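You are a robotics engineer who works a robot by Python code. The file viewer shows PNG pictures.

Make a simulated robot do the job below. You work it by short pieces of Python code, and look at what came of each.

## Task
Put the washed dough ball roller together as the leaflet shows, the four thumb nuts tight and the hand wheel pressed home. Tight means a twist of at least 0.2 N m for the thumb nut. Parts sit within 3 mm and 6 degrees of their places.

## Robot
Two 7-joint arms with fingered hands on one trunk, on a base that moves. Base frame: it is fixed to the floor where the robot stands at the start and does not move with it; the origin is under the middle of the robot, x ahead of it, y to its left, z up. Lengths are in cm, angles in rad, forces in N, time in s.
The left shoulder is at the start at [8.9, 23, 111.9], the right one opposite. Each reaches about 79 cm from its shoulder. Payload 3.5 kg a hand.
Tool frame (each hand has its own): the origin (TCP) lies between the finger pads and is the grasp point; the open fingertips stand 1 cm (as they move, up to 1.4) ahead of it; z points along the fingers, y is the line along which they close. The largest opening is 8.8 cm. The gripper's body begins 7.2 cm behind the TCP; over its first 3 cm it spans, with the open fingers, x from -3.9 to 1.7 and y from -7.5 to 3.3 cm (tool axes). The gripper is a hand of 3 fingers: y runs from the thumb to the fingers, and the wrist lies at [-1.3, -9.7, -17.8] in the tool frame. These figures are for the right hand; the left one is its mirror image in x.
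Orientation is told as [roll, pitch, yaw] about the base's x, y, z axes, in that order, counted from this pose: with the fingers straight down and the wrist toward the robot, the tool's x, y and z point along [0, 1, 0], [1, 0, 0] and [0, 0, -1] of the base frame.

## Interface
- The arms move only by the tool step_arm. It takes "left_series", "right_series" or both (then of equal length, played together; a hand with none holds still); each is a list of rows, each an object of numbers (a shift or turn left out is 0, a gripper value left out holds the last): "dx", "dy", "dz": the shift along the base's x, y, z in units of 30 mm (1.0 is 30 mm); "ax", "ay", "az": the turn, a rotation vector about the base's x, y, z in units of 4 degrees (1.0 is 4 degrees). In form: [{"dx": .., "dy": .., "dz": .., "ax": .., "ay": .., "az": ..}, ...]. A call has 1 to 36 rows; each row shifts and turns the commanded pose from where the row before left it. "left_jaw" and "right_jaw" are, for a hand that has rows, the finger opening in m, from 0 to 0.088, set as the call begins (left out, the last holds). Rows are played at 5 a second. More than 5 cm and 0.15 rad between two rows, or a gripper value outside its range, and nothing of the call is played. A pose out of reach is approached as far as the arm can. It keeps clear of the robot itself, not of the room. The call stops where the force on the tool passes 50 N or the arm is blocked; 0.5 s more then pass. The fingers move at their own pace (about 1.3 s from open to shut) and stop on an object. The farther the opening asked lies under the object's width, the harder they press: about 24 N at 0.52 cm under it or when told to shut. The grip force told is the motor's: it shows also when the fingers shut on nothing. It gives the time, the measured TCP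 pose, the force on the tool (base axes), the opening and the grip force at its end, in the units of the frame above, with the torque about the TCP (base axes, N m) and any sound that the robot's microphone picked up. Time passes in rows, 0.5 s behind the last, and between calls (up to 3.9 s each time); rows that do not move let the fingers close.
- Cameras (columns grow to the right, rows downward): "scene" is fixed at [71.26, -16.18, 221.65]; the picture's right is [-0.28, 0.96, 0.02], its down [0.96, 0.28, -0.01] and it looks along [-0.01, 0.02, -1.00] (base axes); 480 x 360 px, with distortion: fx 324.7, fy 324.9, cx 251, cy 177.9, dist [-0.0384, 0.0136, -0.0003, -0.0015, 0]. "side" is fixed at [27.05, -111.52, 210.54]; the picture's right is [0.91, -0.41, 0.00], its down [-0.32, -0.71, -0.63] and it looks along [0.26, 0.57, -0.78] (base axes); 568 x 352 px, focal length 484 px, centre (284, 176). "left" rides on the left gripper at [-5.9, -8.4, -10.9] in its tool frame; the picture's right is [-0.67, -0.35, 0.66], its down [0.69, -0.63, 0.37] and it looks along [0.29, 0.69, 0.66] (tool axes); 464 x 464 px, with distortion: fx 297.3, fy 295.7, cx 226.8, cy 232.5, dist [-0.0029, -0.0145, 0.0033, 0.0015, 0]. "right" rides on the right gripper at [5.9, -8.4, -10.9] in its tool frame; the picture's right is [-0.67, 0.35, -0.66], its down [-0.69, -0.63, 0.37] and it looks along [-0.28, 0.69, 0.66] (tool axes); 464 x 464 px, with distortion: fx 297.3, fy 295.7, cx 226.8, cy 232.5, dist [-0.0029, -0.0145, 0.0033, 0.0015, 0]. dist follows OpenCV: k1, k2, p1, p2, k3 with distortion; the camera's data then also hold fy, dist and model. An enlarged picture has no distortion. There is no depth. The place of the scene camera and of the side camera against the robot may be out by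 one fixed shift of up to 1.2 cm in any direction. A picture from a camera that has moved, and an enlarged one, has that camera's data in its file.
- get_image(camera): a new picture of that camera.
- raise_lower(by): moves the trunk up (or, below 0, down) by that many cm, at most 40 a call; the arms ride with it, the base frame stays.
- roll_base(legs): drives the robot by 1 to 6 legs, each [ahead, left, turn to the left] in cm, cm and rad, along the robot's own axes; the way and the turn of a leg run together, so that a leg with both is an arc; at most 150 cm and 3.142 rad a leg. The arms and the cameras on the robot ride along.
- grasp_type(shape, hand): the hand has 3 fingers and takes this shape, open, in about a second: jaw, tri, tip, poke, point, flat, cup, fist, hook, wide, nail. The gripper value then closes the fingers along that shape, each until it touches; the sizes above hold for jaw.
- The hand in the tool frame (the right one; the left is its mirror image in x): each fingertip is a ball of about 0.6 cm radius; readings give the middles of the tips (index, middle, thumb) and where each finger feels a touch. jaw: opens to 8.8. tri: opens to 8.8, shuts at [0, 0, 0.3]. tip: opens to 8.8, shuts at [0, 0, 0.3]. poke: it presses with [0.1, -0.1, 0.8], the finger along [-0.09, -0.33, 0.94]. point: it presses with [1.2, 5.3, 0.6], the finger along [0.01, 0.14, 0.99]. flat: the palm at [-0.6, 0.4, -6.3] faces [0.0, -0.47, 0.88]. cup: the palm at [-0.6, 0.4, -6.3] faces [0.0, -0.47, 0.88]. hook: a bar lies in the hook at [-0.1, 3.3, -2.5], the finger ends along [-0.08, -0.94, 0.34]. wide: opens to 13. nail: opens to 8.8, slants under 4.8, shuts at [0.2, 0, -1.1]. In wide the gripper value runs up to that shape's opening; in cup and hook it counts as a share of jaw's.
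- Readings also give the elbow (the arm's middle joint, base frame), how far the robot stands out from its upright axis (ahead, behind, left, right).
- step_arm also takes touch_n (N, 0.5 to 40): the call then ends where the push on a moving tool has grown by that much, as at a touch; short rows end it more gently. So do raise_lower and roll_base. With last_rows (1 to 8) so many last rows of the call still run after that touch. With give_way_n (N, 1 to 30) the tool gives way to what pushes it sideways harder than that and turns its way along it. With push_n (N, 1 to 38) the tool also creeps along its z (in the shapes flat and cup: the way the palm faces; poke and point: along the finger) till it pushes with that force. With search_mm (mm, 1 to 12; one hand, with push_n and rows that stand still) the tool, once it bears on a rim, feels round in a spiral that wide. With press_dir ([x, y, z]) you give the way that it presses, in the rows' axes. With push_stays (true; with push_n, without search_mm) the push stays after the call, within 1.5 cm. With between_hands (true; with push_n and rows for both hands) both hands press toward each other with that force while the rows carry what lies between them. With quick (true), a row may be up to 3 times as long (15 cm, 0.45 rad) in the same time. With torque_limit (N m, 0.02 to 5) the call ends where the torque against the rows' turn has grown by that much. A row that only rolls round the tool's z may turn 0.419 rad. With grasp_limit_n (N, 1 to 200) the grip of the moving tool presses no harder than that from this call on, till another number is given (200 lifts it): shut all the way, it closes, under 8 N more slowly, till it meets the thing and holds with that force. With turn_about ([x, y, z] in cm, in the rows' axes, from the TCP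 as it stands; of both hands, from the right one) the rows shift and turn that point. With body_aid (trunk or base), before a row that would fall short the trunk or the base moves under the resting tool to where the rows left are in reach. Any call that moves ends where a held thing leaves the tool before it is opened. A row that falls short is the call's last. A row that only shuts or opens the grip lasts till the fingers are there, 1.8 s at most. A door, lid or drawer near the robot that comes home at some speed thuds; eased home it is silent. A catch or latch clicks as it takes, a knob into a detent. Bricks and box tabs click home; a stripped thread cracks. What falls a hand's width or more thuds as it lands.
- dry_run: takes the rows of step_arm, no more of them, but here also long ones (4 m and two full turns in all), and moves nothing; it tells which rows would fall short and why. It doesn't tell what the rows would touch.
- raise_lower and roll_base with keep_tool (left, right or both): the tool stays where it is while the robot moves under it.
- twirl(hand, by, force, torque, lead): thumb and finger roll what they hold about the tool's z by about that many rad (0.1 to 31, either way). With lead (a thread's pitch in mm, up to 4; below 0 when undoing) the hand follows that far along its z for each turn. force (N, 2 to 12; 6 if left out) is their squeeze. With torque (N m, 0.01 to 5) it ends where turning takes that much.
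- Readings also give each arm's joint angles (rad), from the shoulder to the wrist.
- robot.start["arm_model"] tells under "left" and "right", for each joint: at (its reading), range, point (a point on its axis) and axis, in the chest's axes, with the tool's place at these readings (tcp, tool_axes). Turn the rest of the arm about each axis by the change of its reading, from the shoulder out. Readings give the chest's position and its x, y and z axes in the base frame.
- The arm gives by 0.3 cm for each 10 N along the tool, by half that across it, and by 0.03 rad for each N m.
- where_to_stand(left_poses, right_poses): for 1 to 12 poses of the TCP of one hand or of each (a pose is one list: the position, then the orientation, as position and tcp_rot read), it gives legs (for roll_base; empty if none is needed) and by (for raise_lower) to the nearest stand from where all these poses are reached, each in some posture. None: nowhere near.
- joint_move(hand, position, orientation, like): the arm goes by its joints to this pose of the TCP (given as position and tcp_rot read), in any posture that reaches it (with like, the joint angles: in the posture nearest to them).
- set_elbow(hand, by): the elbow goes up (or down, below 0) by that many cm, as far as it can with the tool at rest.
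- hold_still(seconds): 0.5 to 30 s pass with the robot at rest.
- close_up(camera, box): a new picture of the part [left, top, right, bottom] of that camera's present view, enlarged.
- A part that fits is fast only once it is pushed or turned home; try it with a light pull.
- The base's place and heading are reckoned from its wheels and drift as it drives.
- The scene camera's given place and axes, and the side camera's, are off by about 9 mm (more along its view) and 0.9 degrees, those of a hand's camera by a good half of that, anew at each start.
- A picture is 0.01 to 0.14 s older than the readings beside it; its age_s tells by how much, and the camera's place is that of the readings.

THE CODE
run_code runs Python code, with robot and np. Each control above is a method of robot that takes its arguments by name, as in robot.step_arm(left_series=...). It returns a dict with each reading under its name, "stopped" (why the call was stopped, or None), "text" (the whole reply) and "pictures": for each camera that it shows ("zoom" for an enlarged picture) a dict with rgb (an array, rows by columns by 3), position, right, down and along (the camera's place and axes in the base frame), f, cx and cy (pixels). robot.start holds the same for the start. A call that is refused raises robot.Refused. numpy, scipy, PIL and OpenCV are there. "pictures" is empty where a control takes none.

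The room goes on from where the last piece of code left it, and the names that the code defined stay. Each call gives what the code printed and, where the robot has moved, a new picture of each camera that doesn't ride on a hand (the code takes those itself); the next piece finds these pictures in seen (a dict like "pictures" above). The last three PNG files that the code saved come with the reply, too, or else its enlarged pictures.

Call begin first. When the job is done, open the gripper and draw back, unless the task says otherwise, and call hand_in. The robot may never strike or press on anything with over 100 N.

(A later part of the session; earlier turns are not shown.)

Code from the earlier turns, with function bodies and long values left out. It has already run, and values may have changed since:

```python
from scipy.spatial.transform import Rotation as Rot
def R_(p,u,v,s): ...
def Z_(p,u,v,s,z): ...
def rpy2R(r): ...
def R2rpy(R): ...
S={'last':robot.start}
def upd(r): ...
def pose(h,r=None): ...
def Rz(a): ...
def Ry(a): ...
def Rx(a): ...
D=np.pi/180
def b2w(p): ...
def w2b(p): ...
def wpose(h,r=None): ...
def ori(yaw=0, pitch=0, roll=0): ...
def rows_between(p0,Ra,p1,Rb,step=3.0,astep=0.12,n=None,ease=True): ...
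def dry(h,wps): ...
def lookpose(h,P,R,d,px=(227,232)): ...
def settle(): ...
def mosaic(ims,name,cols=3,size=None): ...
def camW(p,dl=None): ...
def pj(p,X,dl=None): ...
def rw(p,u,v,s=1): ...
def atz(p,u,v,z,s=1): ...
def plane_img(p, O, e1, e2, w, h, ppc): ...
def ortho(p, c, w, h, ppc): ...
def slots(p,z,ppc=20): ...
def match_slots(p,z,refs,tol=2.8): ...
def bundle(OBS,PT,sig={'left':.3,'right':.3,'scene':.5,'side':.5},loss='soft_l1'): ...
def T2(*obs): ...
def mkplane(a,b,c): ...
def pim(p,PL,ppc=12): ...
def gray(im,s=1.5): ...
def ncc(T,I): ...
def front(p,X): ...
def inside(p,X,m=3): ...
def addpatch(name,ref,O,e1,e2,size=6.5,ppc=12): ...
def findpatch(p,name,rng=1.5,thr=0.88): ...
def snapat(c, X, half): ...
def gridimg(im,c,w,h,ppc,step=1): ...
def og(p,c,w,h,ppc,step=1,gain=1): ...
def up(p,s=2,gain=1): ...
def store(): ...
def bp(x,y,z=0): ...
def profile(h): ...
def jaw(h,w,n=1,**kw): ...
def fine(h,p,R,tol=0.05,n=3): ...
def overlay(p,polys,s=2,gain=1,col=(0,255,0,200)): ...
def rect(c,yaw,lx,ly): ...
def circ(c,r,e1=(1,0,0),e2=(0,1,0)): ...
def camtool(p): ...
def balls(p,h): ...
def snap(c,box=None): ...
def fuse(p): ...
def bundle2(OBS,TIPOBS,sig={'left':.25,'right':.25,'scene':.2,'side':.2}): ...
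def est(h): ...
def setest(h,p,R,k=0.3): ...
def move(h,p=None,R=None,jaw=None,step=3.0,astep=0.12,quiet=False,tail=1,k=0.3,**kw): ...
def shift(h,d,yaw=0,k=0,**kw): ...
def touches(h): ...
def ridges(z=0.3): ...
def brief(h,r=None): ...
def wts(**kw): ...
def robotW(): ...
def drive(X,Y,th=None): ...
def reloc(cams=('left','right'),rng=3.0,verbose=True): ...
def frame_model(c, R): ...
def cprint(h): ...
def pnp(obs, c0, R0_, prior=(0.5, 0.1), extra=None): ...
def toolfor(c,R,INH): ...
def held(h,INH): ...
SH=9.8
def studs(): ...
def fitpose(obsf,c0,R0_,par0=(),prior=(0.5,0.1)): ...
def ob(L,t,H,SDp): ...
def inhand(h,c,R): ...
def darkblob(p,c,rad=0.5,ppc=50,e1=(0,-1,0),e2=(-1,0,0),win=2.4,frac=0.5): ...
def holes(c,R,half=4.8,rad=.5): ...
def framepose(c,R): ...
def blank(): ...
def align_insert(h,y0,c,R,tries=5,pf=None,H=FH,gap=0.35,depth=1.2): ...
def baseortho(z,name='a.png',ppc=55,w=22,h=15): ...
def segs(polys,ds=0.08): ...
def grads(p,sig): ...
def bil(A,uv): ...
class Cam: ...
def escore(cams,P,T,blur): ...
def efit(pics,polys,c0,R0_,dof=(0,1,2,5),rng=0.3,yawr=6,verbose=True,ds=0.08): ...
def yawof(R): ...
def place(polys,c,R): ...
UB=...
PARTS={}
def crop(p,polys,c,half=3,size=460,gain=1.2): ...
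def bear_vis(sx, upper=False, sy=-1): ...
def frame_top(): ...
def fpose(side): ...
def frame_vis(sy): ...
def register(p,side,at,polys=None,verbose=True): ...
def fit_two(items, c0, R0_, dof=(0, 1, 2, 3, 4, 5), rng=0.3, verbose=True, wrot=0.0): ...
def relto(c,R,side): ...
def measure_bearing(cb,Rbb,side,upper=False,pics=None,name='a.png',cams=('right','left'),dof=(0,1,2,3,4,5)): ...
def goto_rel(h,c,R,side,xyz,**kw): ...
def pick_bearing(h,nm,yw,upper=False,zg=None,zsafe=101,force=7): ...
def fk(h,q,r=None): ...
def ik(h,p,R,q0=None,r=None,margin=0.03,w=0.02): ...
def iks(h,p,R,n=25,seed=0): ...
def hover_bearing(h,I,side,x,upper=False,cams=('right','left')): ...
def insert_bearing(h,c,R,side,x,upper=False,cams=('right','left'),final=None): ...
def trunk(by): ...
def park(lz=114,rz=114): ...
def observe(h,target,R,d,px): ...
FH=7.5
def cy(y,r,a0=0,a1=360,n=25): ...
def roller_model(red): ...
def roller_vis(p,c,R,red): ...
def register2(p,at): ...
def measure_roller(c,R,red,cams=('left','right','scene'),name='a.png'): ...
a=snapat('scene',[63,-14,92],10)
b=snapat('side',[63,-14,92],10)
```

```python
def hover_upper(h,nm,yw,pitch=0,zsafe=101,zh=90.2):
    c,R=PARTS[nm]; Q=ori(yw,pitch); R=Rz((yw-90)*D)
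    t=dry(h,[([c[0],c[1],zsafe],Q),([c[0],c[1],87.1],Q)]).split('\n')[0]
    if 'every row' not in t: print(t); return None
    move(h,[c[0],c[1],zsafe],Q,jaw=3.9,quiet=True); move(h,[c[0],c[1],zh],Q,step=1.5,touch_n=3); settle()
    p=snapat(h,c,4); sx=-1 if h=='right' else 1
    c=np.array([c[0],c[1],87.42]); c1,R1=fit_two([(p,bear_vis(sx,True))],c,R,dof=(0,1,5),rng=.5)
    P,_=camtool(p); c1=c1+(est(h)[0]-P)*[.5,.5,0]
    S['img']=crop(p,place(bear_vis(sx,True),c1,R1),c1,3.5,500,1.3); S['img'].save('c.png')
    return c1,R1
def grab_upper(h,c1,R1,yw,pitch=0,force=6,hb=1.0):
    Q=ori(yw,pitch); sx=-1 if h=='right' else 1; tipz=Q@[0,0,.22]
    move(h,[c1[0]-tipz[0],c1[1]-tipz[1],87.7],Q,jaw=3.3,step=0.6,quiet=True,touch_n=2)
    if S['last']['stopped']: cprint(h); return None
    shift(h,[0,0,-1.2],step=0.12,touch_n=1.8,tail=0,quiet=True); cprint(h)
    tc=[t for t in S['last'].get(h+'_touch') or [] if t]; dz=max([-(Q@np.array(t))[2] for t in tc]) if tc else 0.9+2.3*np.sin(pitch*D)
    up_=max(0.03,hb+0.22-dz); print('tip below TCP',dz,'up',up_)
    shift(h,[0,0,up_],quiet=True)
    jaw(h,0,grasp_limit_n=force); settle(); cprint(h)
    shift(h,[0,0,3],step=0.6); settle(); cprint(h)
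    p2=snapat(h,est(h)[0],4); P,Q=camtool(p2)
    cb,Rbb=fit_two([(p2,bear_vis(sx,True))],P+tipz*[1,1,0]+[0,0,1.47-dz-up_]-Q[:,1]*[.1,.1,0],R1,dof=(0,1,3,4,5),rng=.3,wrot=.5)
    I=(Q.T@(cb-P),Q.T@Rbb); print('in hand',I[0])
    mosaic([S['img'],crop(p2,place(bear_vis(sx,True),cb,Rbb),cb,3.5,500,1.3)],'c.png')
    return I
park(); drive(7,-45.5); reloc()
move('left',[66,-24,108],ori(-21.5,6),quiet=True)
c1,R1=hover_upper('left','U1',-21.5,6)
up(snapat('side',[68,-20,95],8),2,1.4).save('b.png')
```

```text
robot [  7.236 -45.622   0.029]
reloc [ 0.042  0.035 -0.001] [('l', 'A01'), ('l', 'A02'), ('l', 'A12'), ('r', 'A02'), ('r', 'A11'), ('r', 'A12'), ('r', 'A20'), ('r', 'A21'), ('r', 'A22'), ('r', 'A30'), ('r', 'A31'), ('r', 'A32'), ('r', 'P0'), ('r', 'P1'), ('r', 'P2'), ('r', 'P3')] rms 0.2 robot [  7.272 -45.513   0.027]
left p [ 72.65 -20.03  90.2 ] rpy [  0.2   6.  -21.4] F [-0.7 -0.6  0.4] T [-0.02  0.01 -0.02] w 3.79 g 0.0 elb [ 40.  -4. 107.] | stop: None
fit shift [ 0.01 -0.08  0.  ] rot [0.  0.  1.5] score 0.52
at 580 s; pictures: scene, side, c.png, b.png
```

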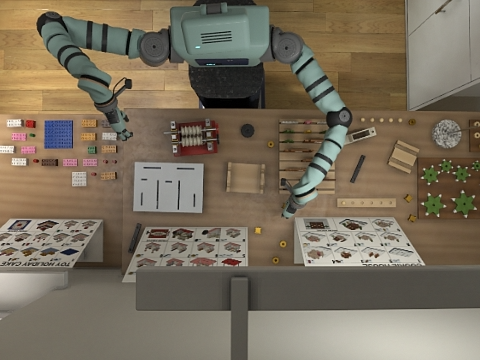

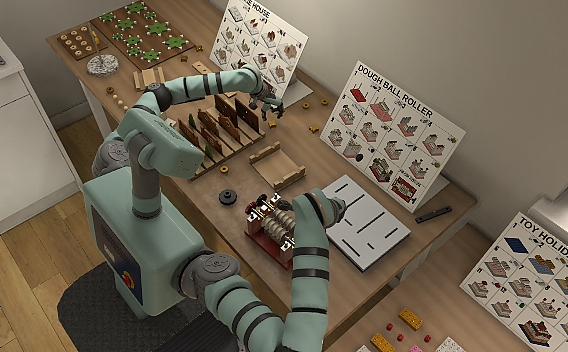

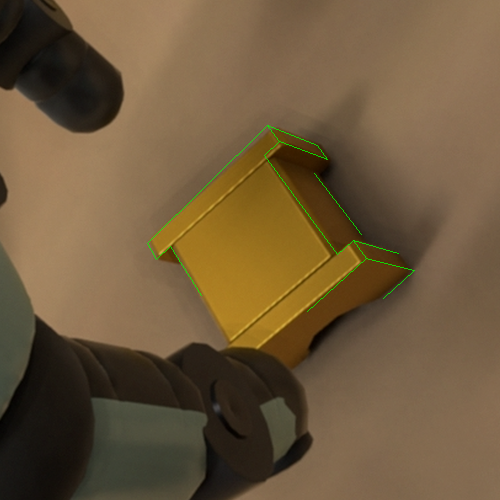

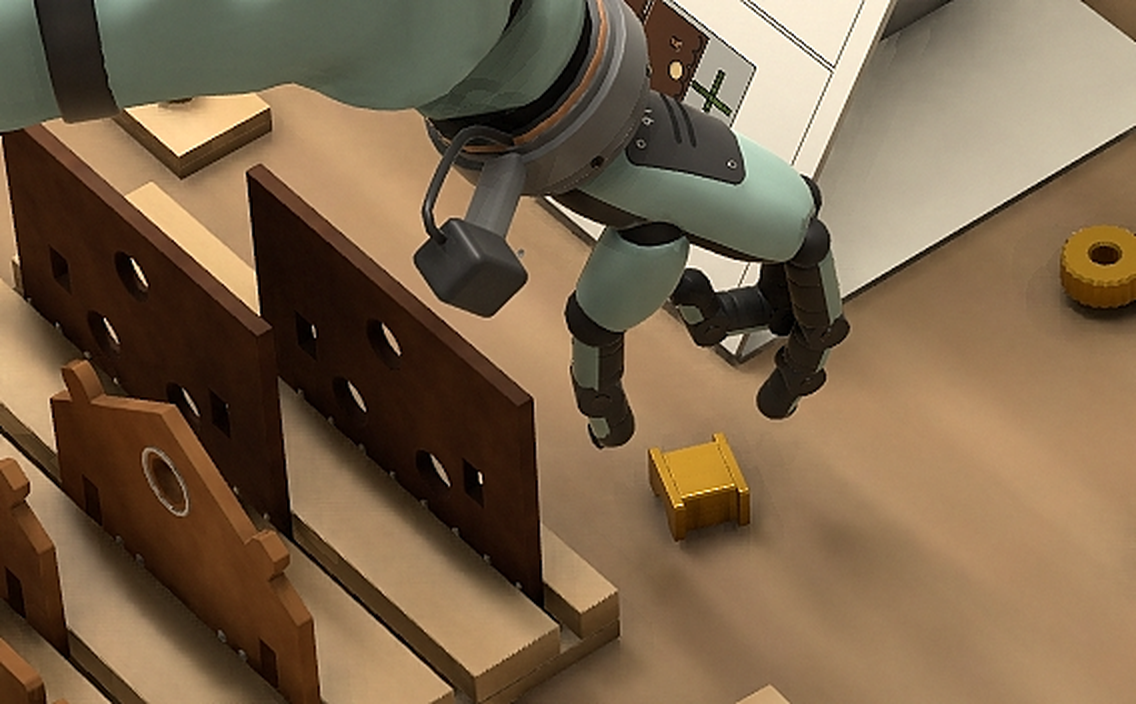

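```python
def elbow(h,by):
    r=upd(robot.set_elbow(hand=h,by=by)); brief(h)
elbow('left',8)
INH=grab_upper('left',c1,R1,-21.5,6)
```

```text
left p [ 72.63 -20.02  90.2 ] rpy [  0.2   6.  -21.4] F [-0.7  0.1  0.4] T [ 0.01 -0.01 -0.02] w 3.8 g 0.1 elb [ 40.  -4. 115.] | stop: None
left p [ 72.77 -20.1   87.34] rpy [  0.2   6.  -21.4] F [ 0.1 -0.7  0.1] T [0.03 0.01 0.02] w 3.23 g 0.1 elb [ 41.  -4. 114.] | stop: stopped in row 7 (left hand): the force on the tool changed by as much as was asked
left touch None tips [[0.05, 2.17, 0.3], [0.64, -0.34, -3.88], [0.1, -2.31, 0.34]]
tip below TCP 1.140415465515603 up 0.07958453448439706
left touch [[0.02, 1.3, 0.23], None, [-0.04, -1.17, 0.15]] tips [[-0.01, 1.65, 0.34], [0.74, -0.3, -4.64], [-0.01, -1.5, 0.25]]
left p [ 72.78 -19.97  90.35] rpy [  0.2   6.  -21.4] F [-0.5  1.1 -0.1] T [-0.02  0.02  0.02] w 2.05 g 5.9 elb [ 40.  -5. 115.] | stop: None
left touch [[0.01, 1.26, 0.32], None, [0.05, -1.0, 0.17]] tips [[-0.01, 1.65, 0.34], [0.61, -0.26, -4.89], [-0.01, -1.5, 0.25]]
fit shift [ 0.1  -0.11  0.  ] rot [3.2 3.7 0.2] score 0.61
in hand [-0.061 -0.013 -0.25 ]
at 589 s; pictures: scene, side, c.png
```

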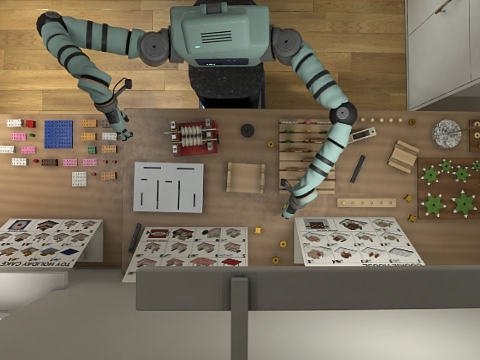

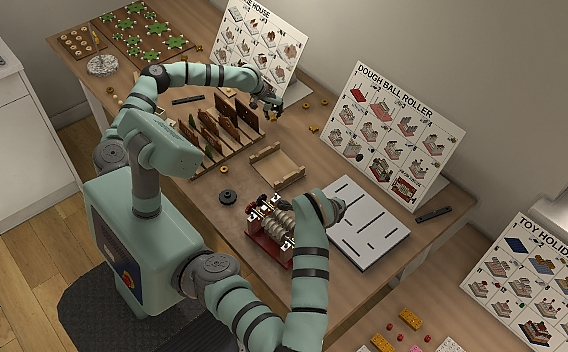

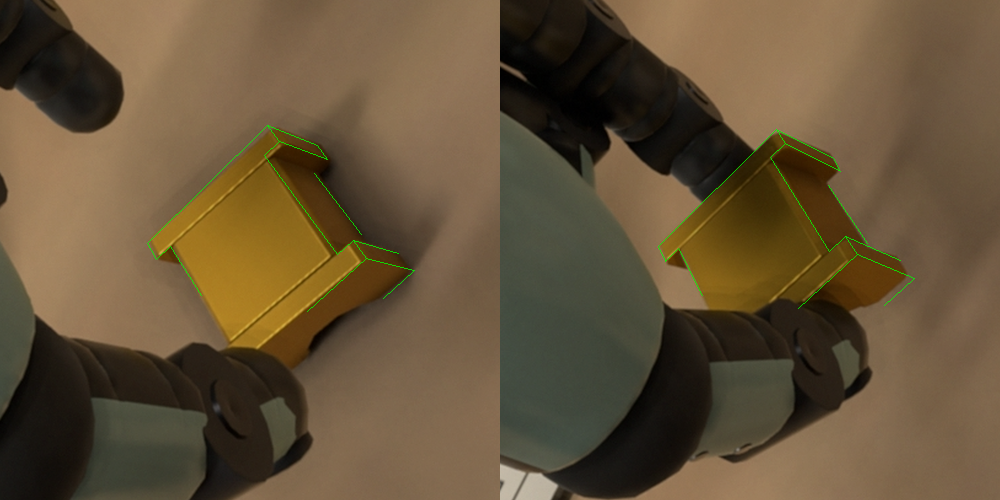

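```python
def frame_vis(sy):
    E=frame_top()+[circ((x,0,SH-FH),0.29) for x in(-4.79,4.79)]
    E.append([(-6.1,sy*.8,0),(-6.1,sy*.8,-3)]); return E
shift('left',[0,0,18],step=2,quiet=True); move('left',[60,-30,112],ori(-50,3),quiet=True); move('left',[51,-32,112],ori(-84.9,3))
drive(2,-48.5); reloc(('right',))
observe('right',bp(0,-6.8,8),ori(45,-10),31,(130,190))
c2,R2=hover_bearing('left',INH,-1,2,True)
```

```text
left p [ 50.89 -32.09 112.02] rpy [ -0.1   2.8 -84.8] F [ 0.   0.  -0.6] T [ 0.01  0.02 -0.01] w 2.05 g 5.8 elb [ 34.  -1. 123.] | stop: None
robot [  1.517 -48.551   0.025]
reloc [-0.009 -0.08  -0.001] [('r', 'A11'), ('r', 'A12'), ('r', 'A20'), ('r', 'A21'), ('r', 'A22'), ('r', 'A30'), ('r', 'A31'), ('r', 'A32'), ('r', 'P0'), ('r', 'P1'), ('r', 'P2'), ('r', 'P3'), ('r', 'P4')] rms 0.14 robot [  1.508 -48.615   0.025]
left p [ 47.4  -64.24  96.87] rpy [ -1.5   1.5 -86.6] F [ 0.3 -0.2 -1.2] T [-0.02  0.01 -0.02] w 2.05 g 6.0 elb [ 40. -27. 117.] | stop: None
reg right [ 0.   -0.08  0.  ]
reg left [ 0.05 -0.19  0.  ]
fit shift [ 0.14  0.12 -0.14] rot [-1.6  4.1 -3.3] score 0.54
rel [2.143 0.139 2.096] [-1.267  4.215 -3.361]
at 606 s; pictures: scene, side, a.png
```

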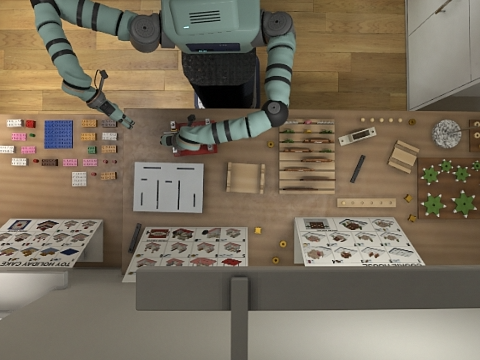

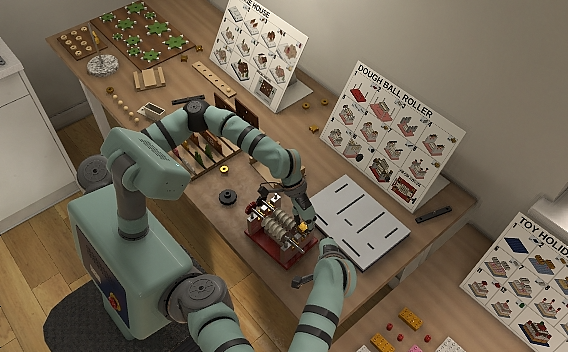

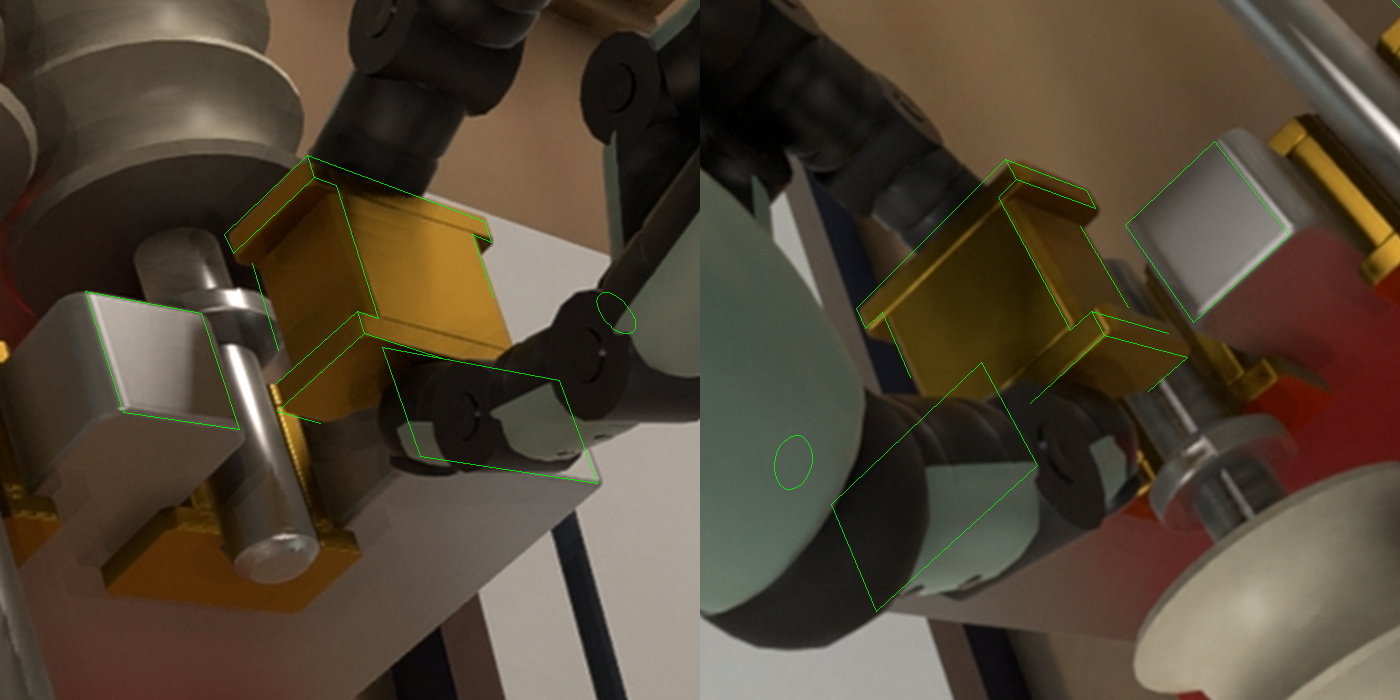

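```python
top=insert_bearing('left',c2,R2,-1,2,True,final=0.1)
```

```text
reg right [ 0.12 -0.11  0.  ]
reg left [ 0.17 -0.15  0.  ]
fit shift [0.   0.01 0.03] rot [-0.1  0.7 -0.2] score 0.53
rel [2.004 0.007 1.929] [-0.037  0.668 -0.172]
left p [ 47.42 -64.54  95.95] rpy [  2.7   2.6 -83. ] F [0.3 0.2 0.2] T [-0.01 -0.03  0.01] w 2.09 g 5.8 elb [ 40. -28. 118.] | stop: stopped in row 7 (left hand): the force on the tool changed by as much as was asked
top rel 1.29
left touch [[-0.03, 1.24, 0.32], None, [-0.11, -1.11, 0.15]] tips [[-0.01, 1.65, 0.34], [0.61, -0.26, -4.89], [-0.11, -1.63, 0.17]]
at 609 s; pictures: scene, side, a.png, b.png
```

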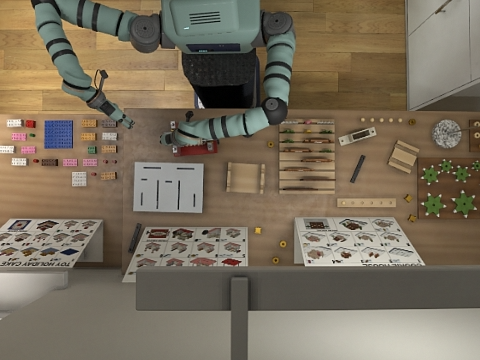

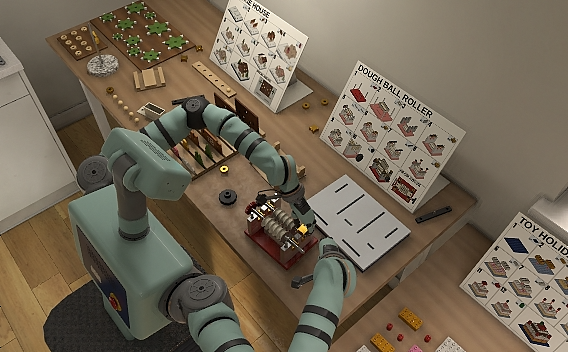

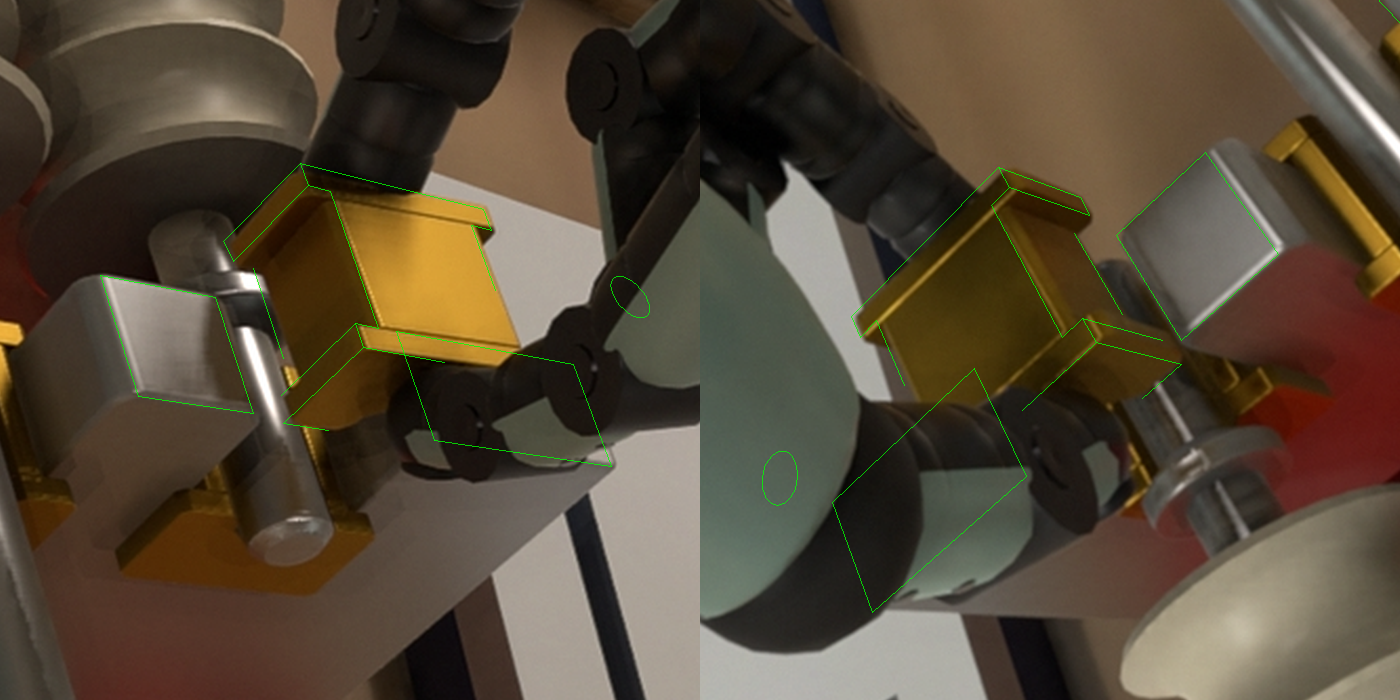

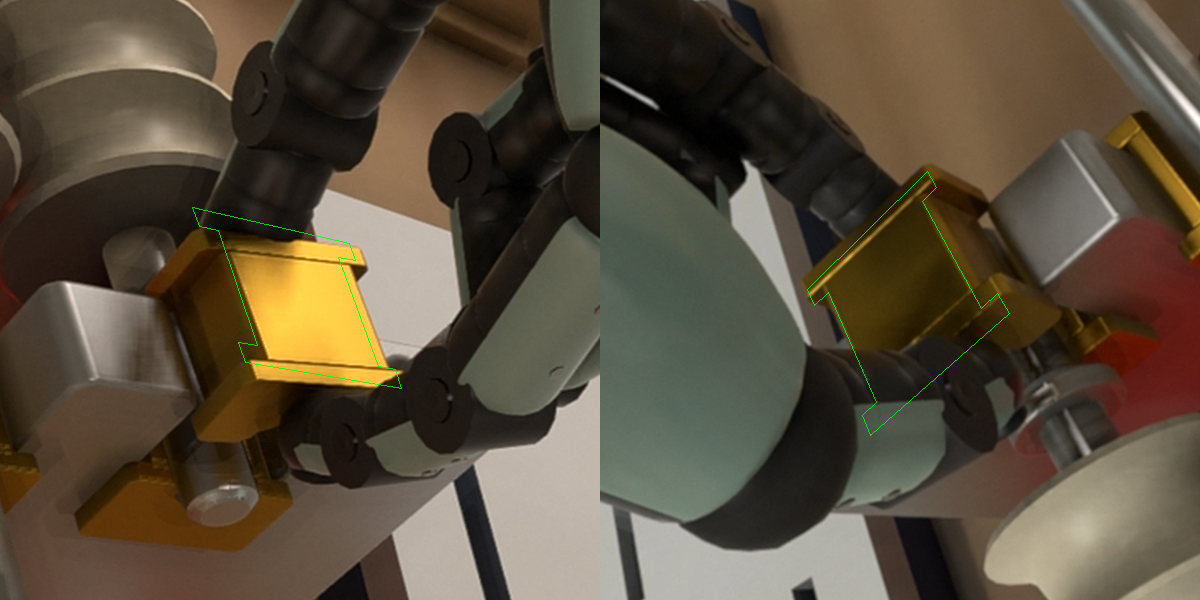

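```python
cf,Rf=fpose(-1)
pics=[snapat(h,cf+Rf@[2,0,0],5.5) for h in('right','left')]
best=None
for p in pics: register(p,-1,cf+Rf@[2,0,0])
items=[(p,bear_vis(-1,True,s)) for p,s in zip(pics,(-1,1))]
for rx in(-10,0,10):
    for ry in(-12,0,12):
        c,R=fit_two(items,cf+Rf@[2,0,1.3],Rf@Rx(rx*D)@Ry(ry*D),rng=.1,verbose=False); sc=np.mean([escore([Cam(p,c)],c+segs(M)[0]@R.T,segs(M)[1]@R.T,.025) for p,M in items])
        if best is None or sc>best[0]: best=(sc,c,R)
sc,c2,R2=best; print(sc,relto(c2,R2,-1))
mosaic([crop(p,place(M,c2,R2)+place(frame_top(),cf,Rf),c2-[0,0,1],3,750,1.5) for p,M in items],'a.png')
```

```text
reg right [ 0.11 -0.14  0.  ]
reg left [ 0.   -0.23  0.  ]
0.6004182513795293 (array([ 2.059, -0.014,  1.292]), array([ 1.298, -2.435,  0.553]))
at 609 s; pictures: a.png
```

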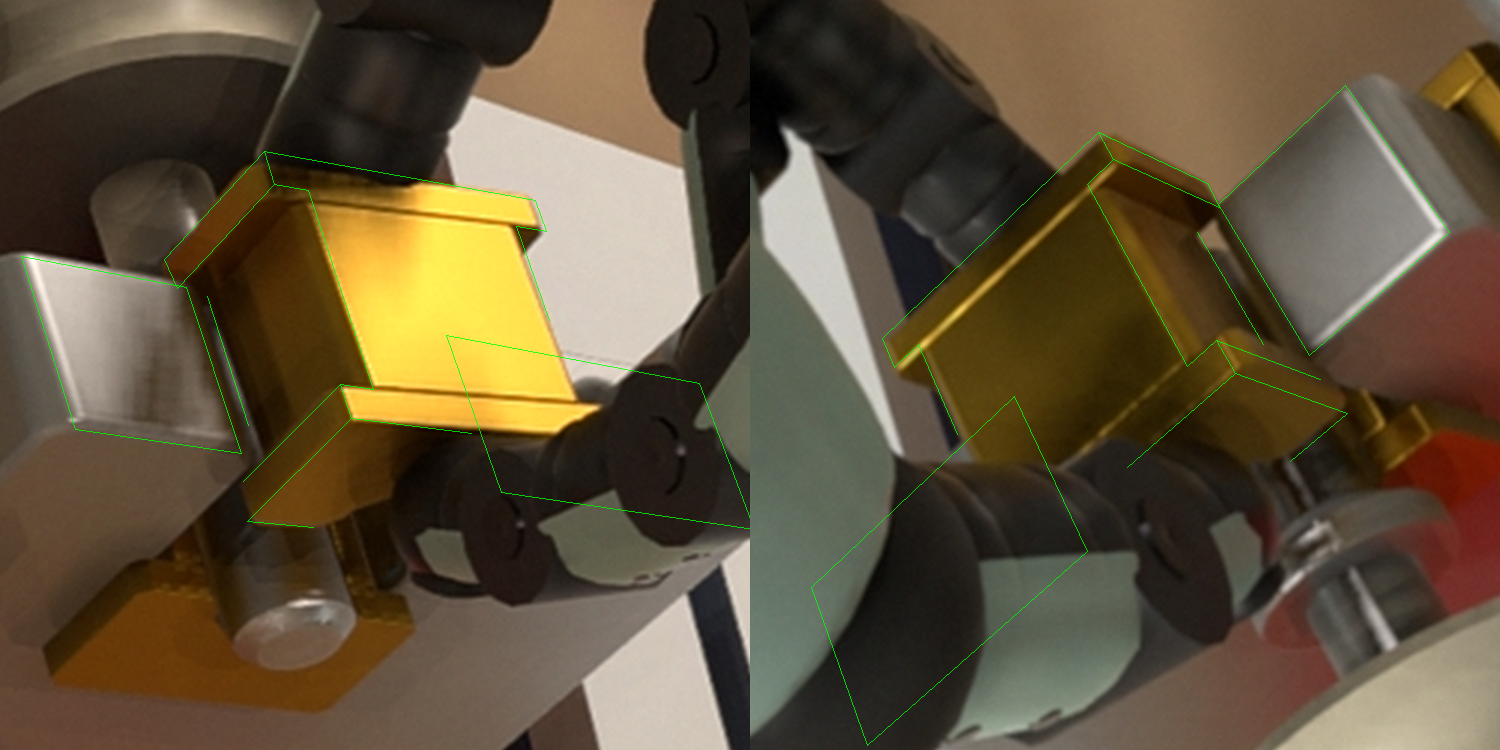

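```python
z0=est('left')[0][2]
shift('left',Rf@[-0.12,0,0.1],quiet=True)
shift('left',[0,0,-1.3],step=0.12,touch_n=2.5,tail=0); print('top',1.29+est('left')[0][2]-z0); cprint('left')
c2,R2=measure_bearing(cf+Rf@[2,0,1.29+est('left')[0][2]-z0],Rf,-1,True)
```

```text
left p [ 47.22 -64.37  95.82] rpy [  2.7   2.6 -83. ] F [-0.   0.9 -1. ] T [-0.03 -0.03 -0.02] w 2.11 g 5.9 elb [ 40. -28. 119.] | stop: stopped in row 4 (left hand): the force on the tool changed by as much as was asked
top 1.1599999999999966
left touch [[-0.05, 1.12, 0.26], None, [-0.08, -1.09, 0.14]] tips [[-0.01, 1.65, 0.34], [0.61, -0.26, -4.89], [-0.11, -1.63, 0.17]]
reg right [ 0.12 -0.13  0.  ]
reg left [-0.01 -0.07  0.  ]
fit shift [-0.13 -0.05 -0.04] rot [ 2.7 -6.   0.2] score 0.6
rel [ 1.866 -0.039  1.125] [ 2.167 -6.268  0.092]
at 611 s; pictures: scene, side, a.png
```

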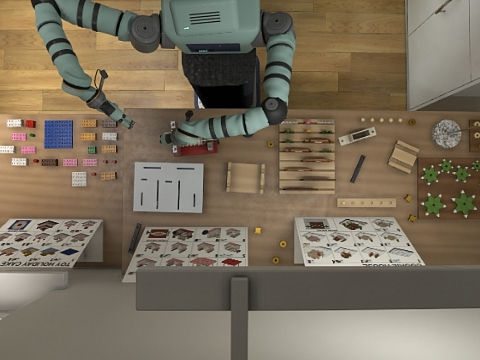

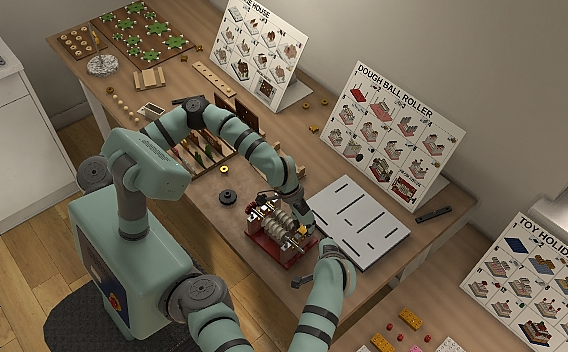

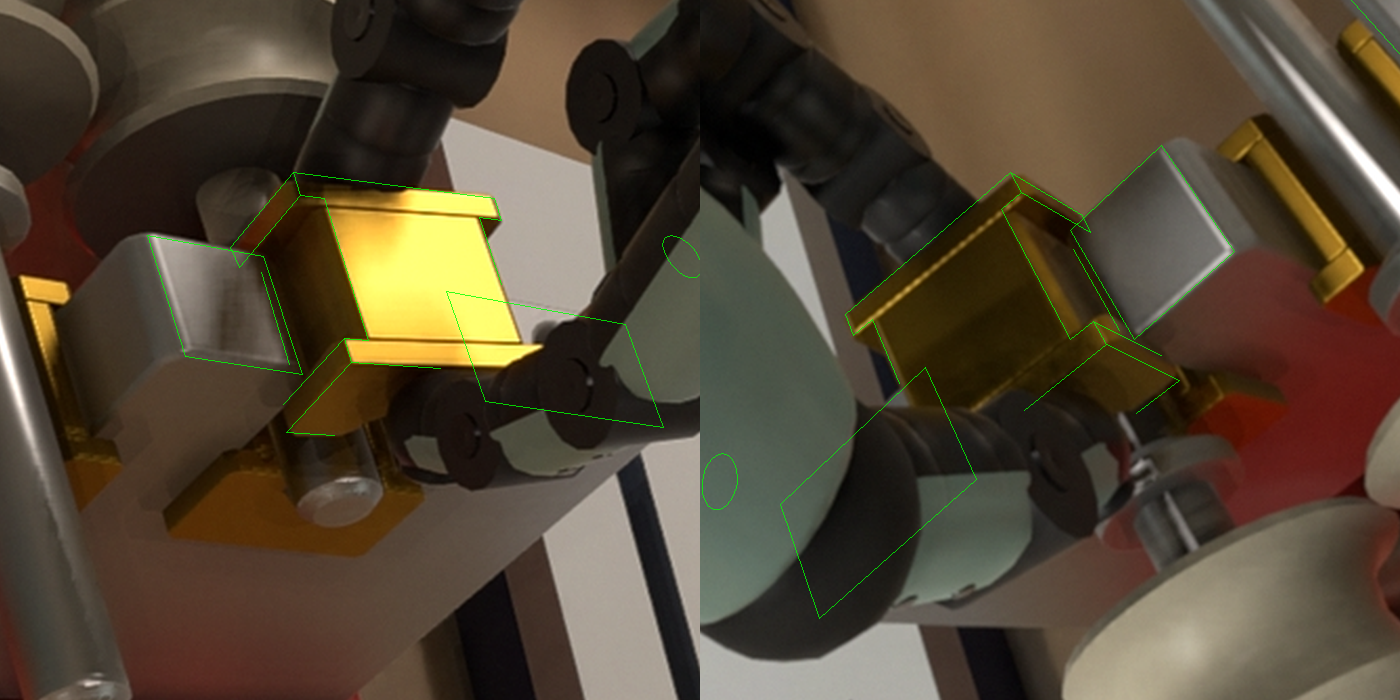

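```python
shift('left',[0,0,0.8],step=0.2,quiet=True,grasp_limit_n=9); settle()
c2,R2=measure_bearing(c2+[0,0,.8],R2,-1,True)
c2,R2=goto_rel('left',c2,R2,-1,(1.93,0.05,1.8)); c2,R2=measure_bearing(c2,R2,-1,True); brief('left')
pd=snapat('side',c2,3); ps=snapat('scene',c2,3)
mosaic([crop(pd,place(UB,c2,R2)+place(frame_top(),cf,Rf),c2-[0,0,1],4,700,1.3),crop(ps,place(UB,c2,R2)+place(frame_top(),cf,Rf),c2-[0,0,1],5,700,1.3)],'b.png')
```

```text
reg right [ 0.12 -0.12  0.  ]
reg left [ 0.09 -0.13  0.  ]
fit shift [ 0.09 -0.16 -0.06] rot [-1.6  4.9 -0.1] score 0.52
rel [ 1.947 -0.204  1.867] [ 1.019 -1.245  0.039]
reg right [ 0.12 -0.12  0.  ]
reg left [ 0.05 -0.09  0.  ]
fit shift [0.06 0.14 0.11] rot [0.  0.4 0.5] score 0.56
rel [2.    0.185 1.909] [0.048 0.413 0.497]
left p [ 47.22 -64.15  96.65] rpy [  1.6   1.8 -83.2] F [-0.5 -0.1 -0.7] T [-0.01 -0.02 -0.02] w 1.99 g 9.6 elb [ 40. -27. 118.] | stop: None
at 614 s; pictures: scene, side, a.png, b.png
```

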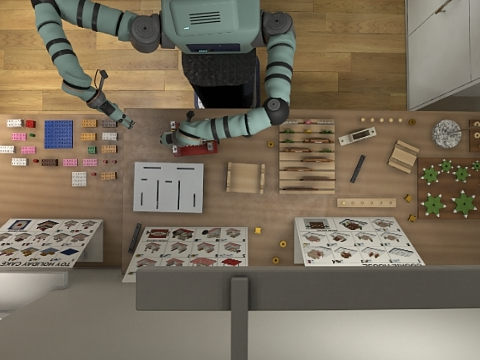

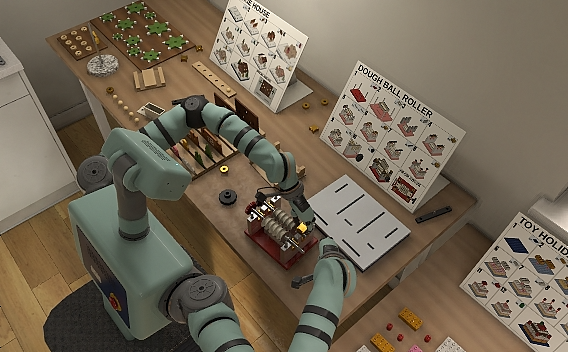

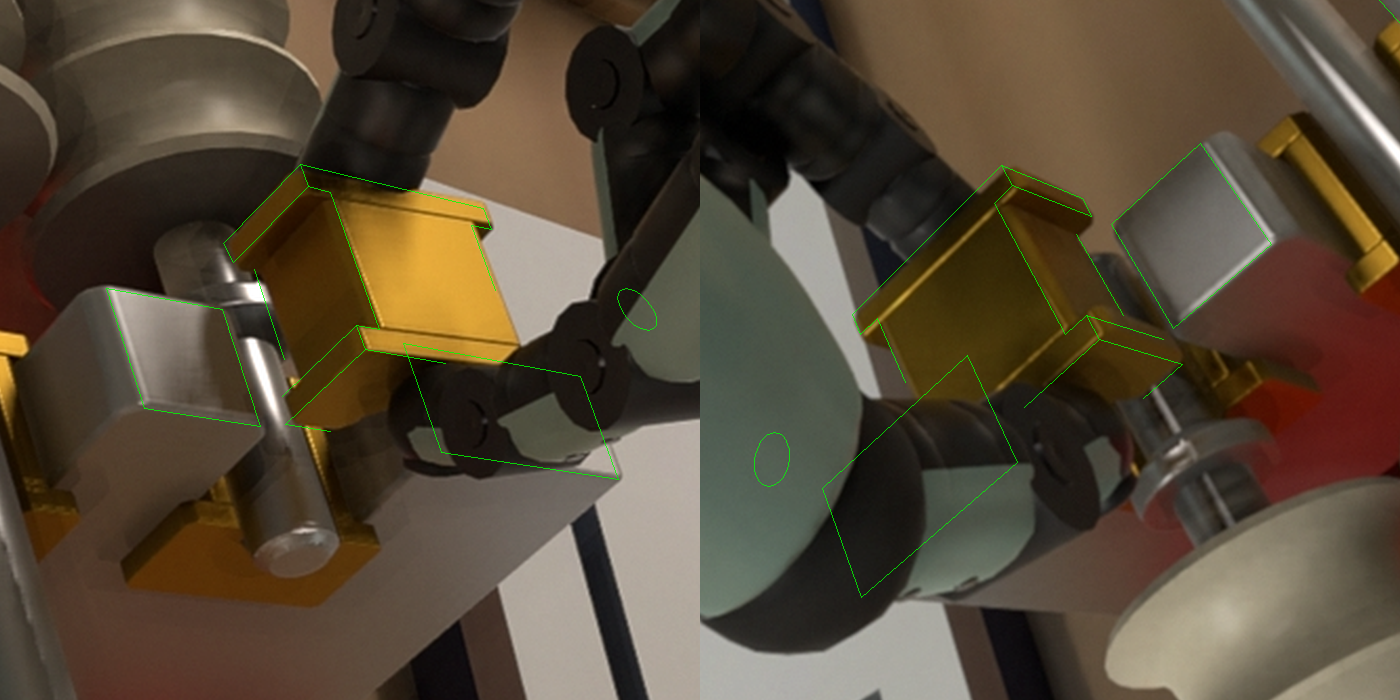

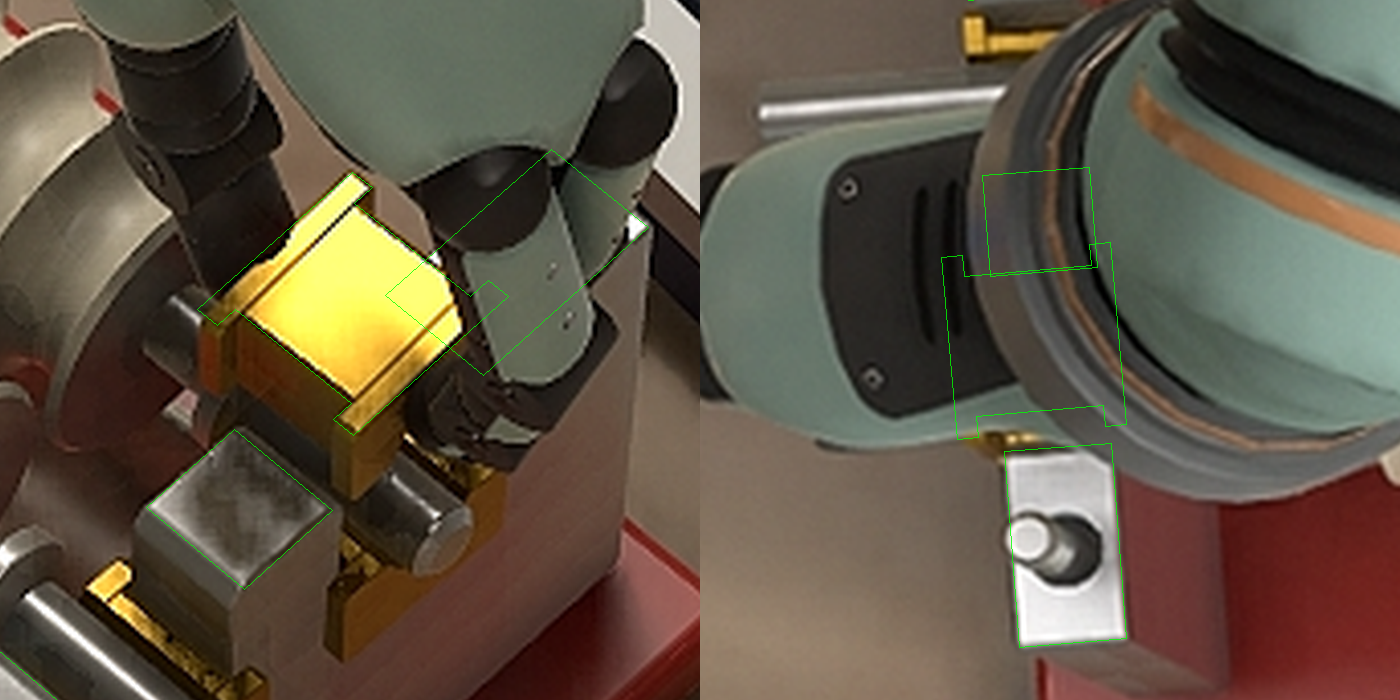

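```python
def servo_bearing(h,c,R,side,x,upper,cams=('right','left'),z=1.62,n=5,tol=0.055):
    cf,Rf=fpose(side)
    for i in range(n):
        rel,ang=relto(c,R,side); foot=rel+Rf.T@R@[0,0,-1.5]; e=np.array([x,0,z-1.5])-foot
        if np.hypot(e[0],e[1])<tol and abs(e[2])<0.15: print('aligned',foot); return c,R,True
        d=Rf@(e*[.8,.8,1]); shift(h,d,quiet=True,step=.2); settle()
        c,R=measure_bearing(c+d,R,side,upper,cams=cams)
    return c,R,False
def sink(h,c,side,x,final,tn=2.5):
    cf,Rf=fpose(side); rel=Rf.T@(c-cf); z0=est(h)[0][2]
    shift(h,[0,0,final-rel[2]],step=0.12,touch_n=tn,tail=0); top=rel[2]+est(h)[0][2]-z0; print('top',round(top,2)); cprint(h); return top
c2,R2,ok=servo_bearing('left',c2,R2,-1,1.97,True)
top=sink('left',c2,-1,2,0.1)
c2,R2=measure_bearing(cf+Rf@[2,0,top],Rf,-1,True)
```

```text
reg right [ 0.12 -0.12  0.  ]
reg left [-0.03 -0.03  0.  ]
fit shift [ 0.04 -0.05 -0.02] rot [ 1.2 -0.9 -3.1] score 0.57
rel [ 2.017 -0.018  1.596] [ 1.15  -0.525 -2.6  ]
reg right [ 0.12 -0.12  0.  ]
reg left [ 0.16 -0.2   0.  ]
fit shift [-0.02  0.02 -0.01] rot [ 0.3  0.1 -0.1] score 0.59
rel [ 1.947 -0.003  1.605] [ 1.419 -0.462 -2.683]
aligned [1.96  0.033 0.105]
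left p [ 47.23 -64.43  95.96] rpy [  1.6   1.8 -83.2] F [1.  0.  0.2] T [ 0.02 -0.02  0.  ] w 1.91 g 9.0 elb [ 40. -28. 118.] | stop: stopped in row 6 (left hand): the force on the tool changed by as much as was asked
top 1.28
left touch [[-0.01, 1.19, 0.31], None, [-0.01, -1.12, 0.18]] tips [[-0.01, 1.65, 0.34], [0.61, -0.26, -4.89], [-0.01, -1.49, 0.2]]
reg right [ 0.11 -0.13  0.  ]
reg left [ 0.01 -0.13  0.  ]
fit shift [ 0.02  0.02 -0.03] rot [0.2 4.4 1.1] score 0.58
rel [2.022 0.017 1.244] [0.611 4.338 1.075]
at 617 s; pictures: scene, side, a.png
```

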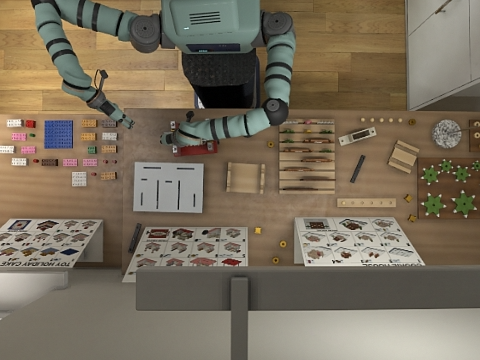

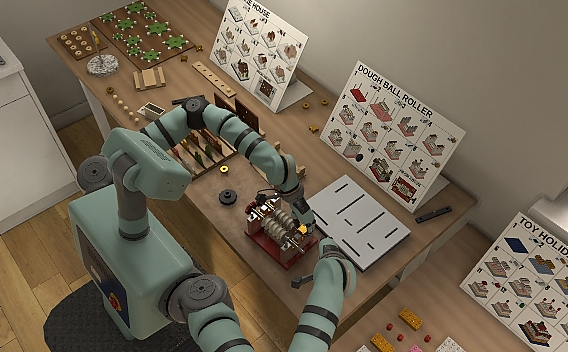

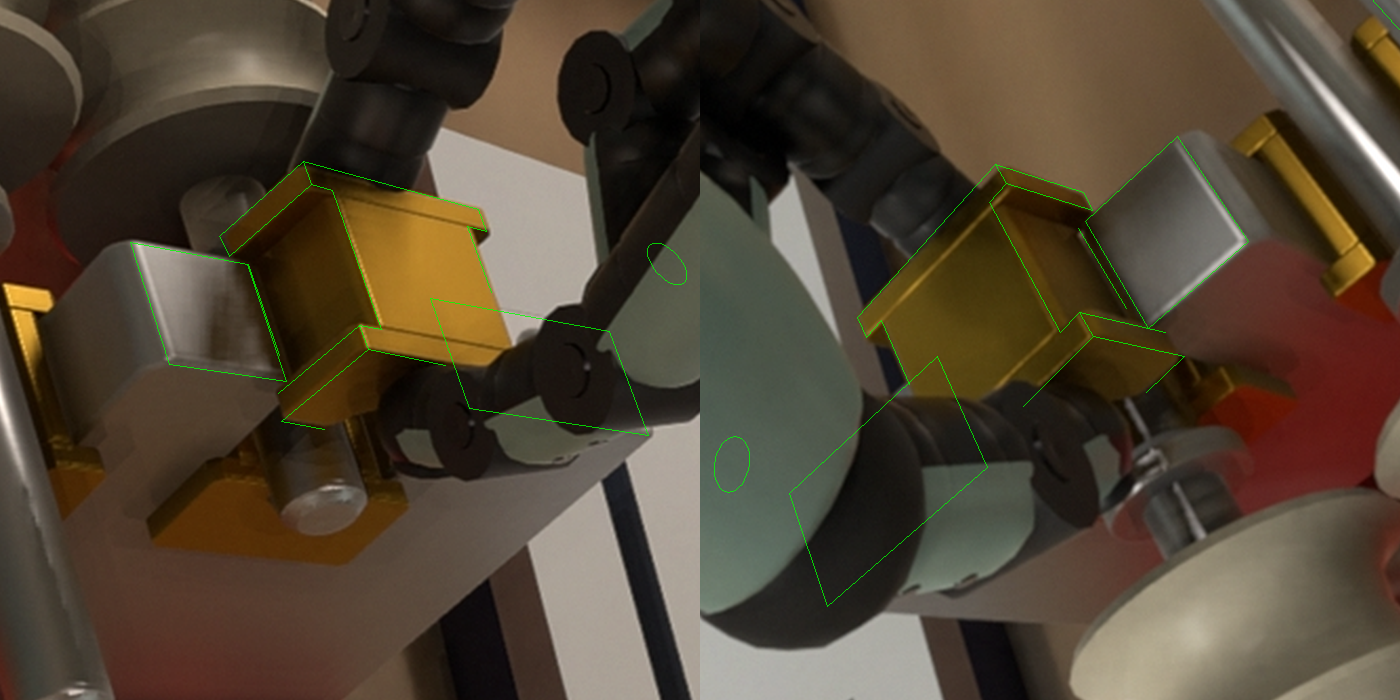

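```python
shift('left',Rf@[0.09,0,0.03],quiet=True)
top=sink('left',c2+[0,0,.03],-1,2,0.1,tn=3)
c2,R2=measure_bearing(cf+Rf@[2,0,top],Rf,-1,True)
```

```text
left p [ 47.42 -64.3   95.82] rpy [  1.6   1.8 -83.2] F [ 2.2 -1.3  2. ] T [-0.04 -0.01 -0.01] w 1.91 g 9.0 elb [ 40. -27. 118.] | stop: stopped in row 5 (left hand): the force on the tool changed by as much as was asked
top 1.1
left touch [[-0.06, 1.27, 0.25], None, [-0.04, -1.14, 0.22]] tips [[-0.01, 1.65, 0.34], [0.61, -0.26, -4.89], [-0.01, -1.49, 0.2]]
reg right [ 0.12 -0.12  0.  ]
reg left [ 0.11 -0.18  0.  ]
fit shift [ 0.28  0.04 -0.13] rot [-0.5 14.7  0.8] score 0.55
rel [2.28  0.012 0.978] [ 0.947 14.724  0.932]
at 619 s; pictures: scene, side, a.png
```

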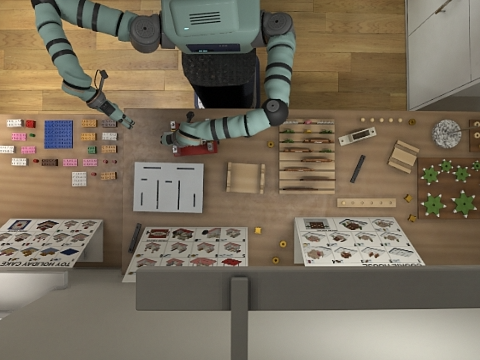

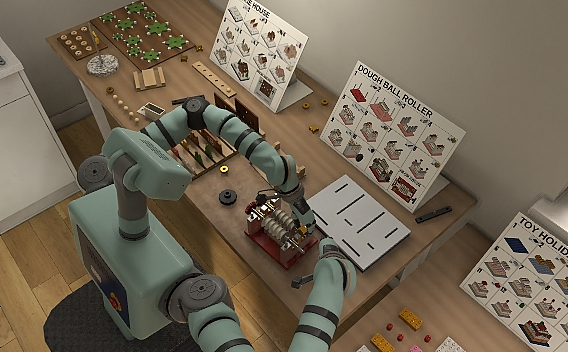

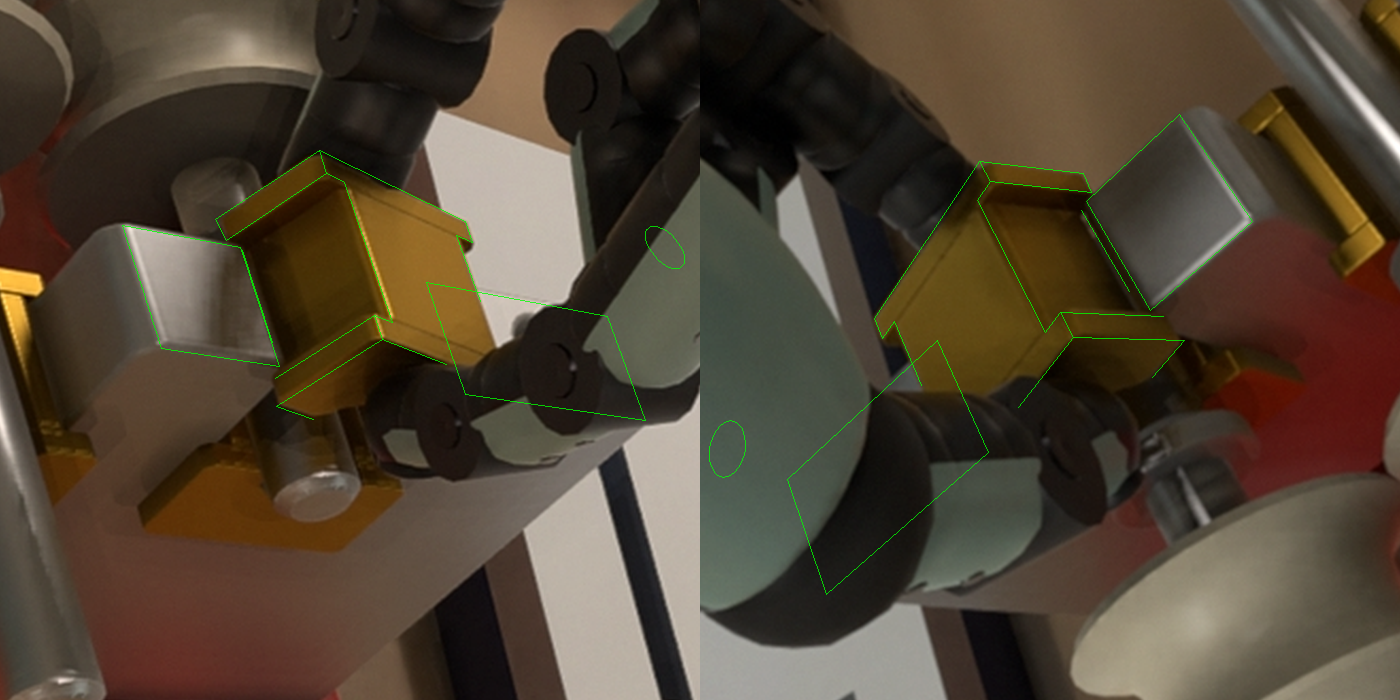

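```python
def servo_bearing(h,c,R,side,x,upper,cams=('right','left'),z=1.55,n=7,tol=0.04):
    cf,Rf=fpose(side)
    for i in range(n):
        rel,ang=relto(c,R,side); foot=rel+Rf.T@R@[0,0,-1.5]; e=np.array([x,0,z-1.5])-foot
        if abs(e[0])<tol and abs(e[1])<tol*1.3 and abs(e[2])<0.15 and np.abs(ang).max()<1.6: print('aligned',foot,ang); return c,R,True
        rv=Rot.from_matrix(Rf@R.T).as_rotvec()*(0.7 if np.abs(ang).max()>1.2 else 0); Rn=Rot.from_rotvec(rv).as_matrix()@R
        cn=cf+Rf@(foot+e*[.8,.8,1])+Rn@[0,0,1.5]
        P,Q=toolfor(cn,Rn,inhand(h,c,R)); move(h,P,Q,quiet=True,step=.2,k=0); settle()
        c,R=measure_bearing(cn,Rn,side,upper,cams=cams)
    return c,R,False
shift('left',[0,0,0.9],step=0.2,quiet=True); settle()
c2,R2=measure_bearing(cf+Rf@[2.15,0,1.9],Rf@Ry(5*D),-1,True); c2,R2=measure_bearing(c2,R2,-1,True)
```

```text
reg right [ 0.12 -0.1   0.  ]
reg left [-0.03 -0.17  0.  ]
fit shift [-0.19  0.04 -0.02] rot [ 0.1 -1.  -0.2] score 0.53
rel [1.969 0.056 1.883] [-0.023  3.991 -0.199]
reg right [ 0.12 -0.11  0.  ]
reg left [-0.02 -0.17  0.  ]
fit shift [-0.01  0.    0.  ] rot [ 0. -0. -0.] score 0.54
rel [1.959 0.06  1.888] [ 0.002  3.978 -0.208]
at 621 s; pictures: scene, side, a.png
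```

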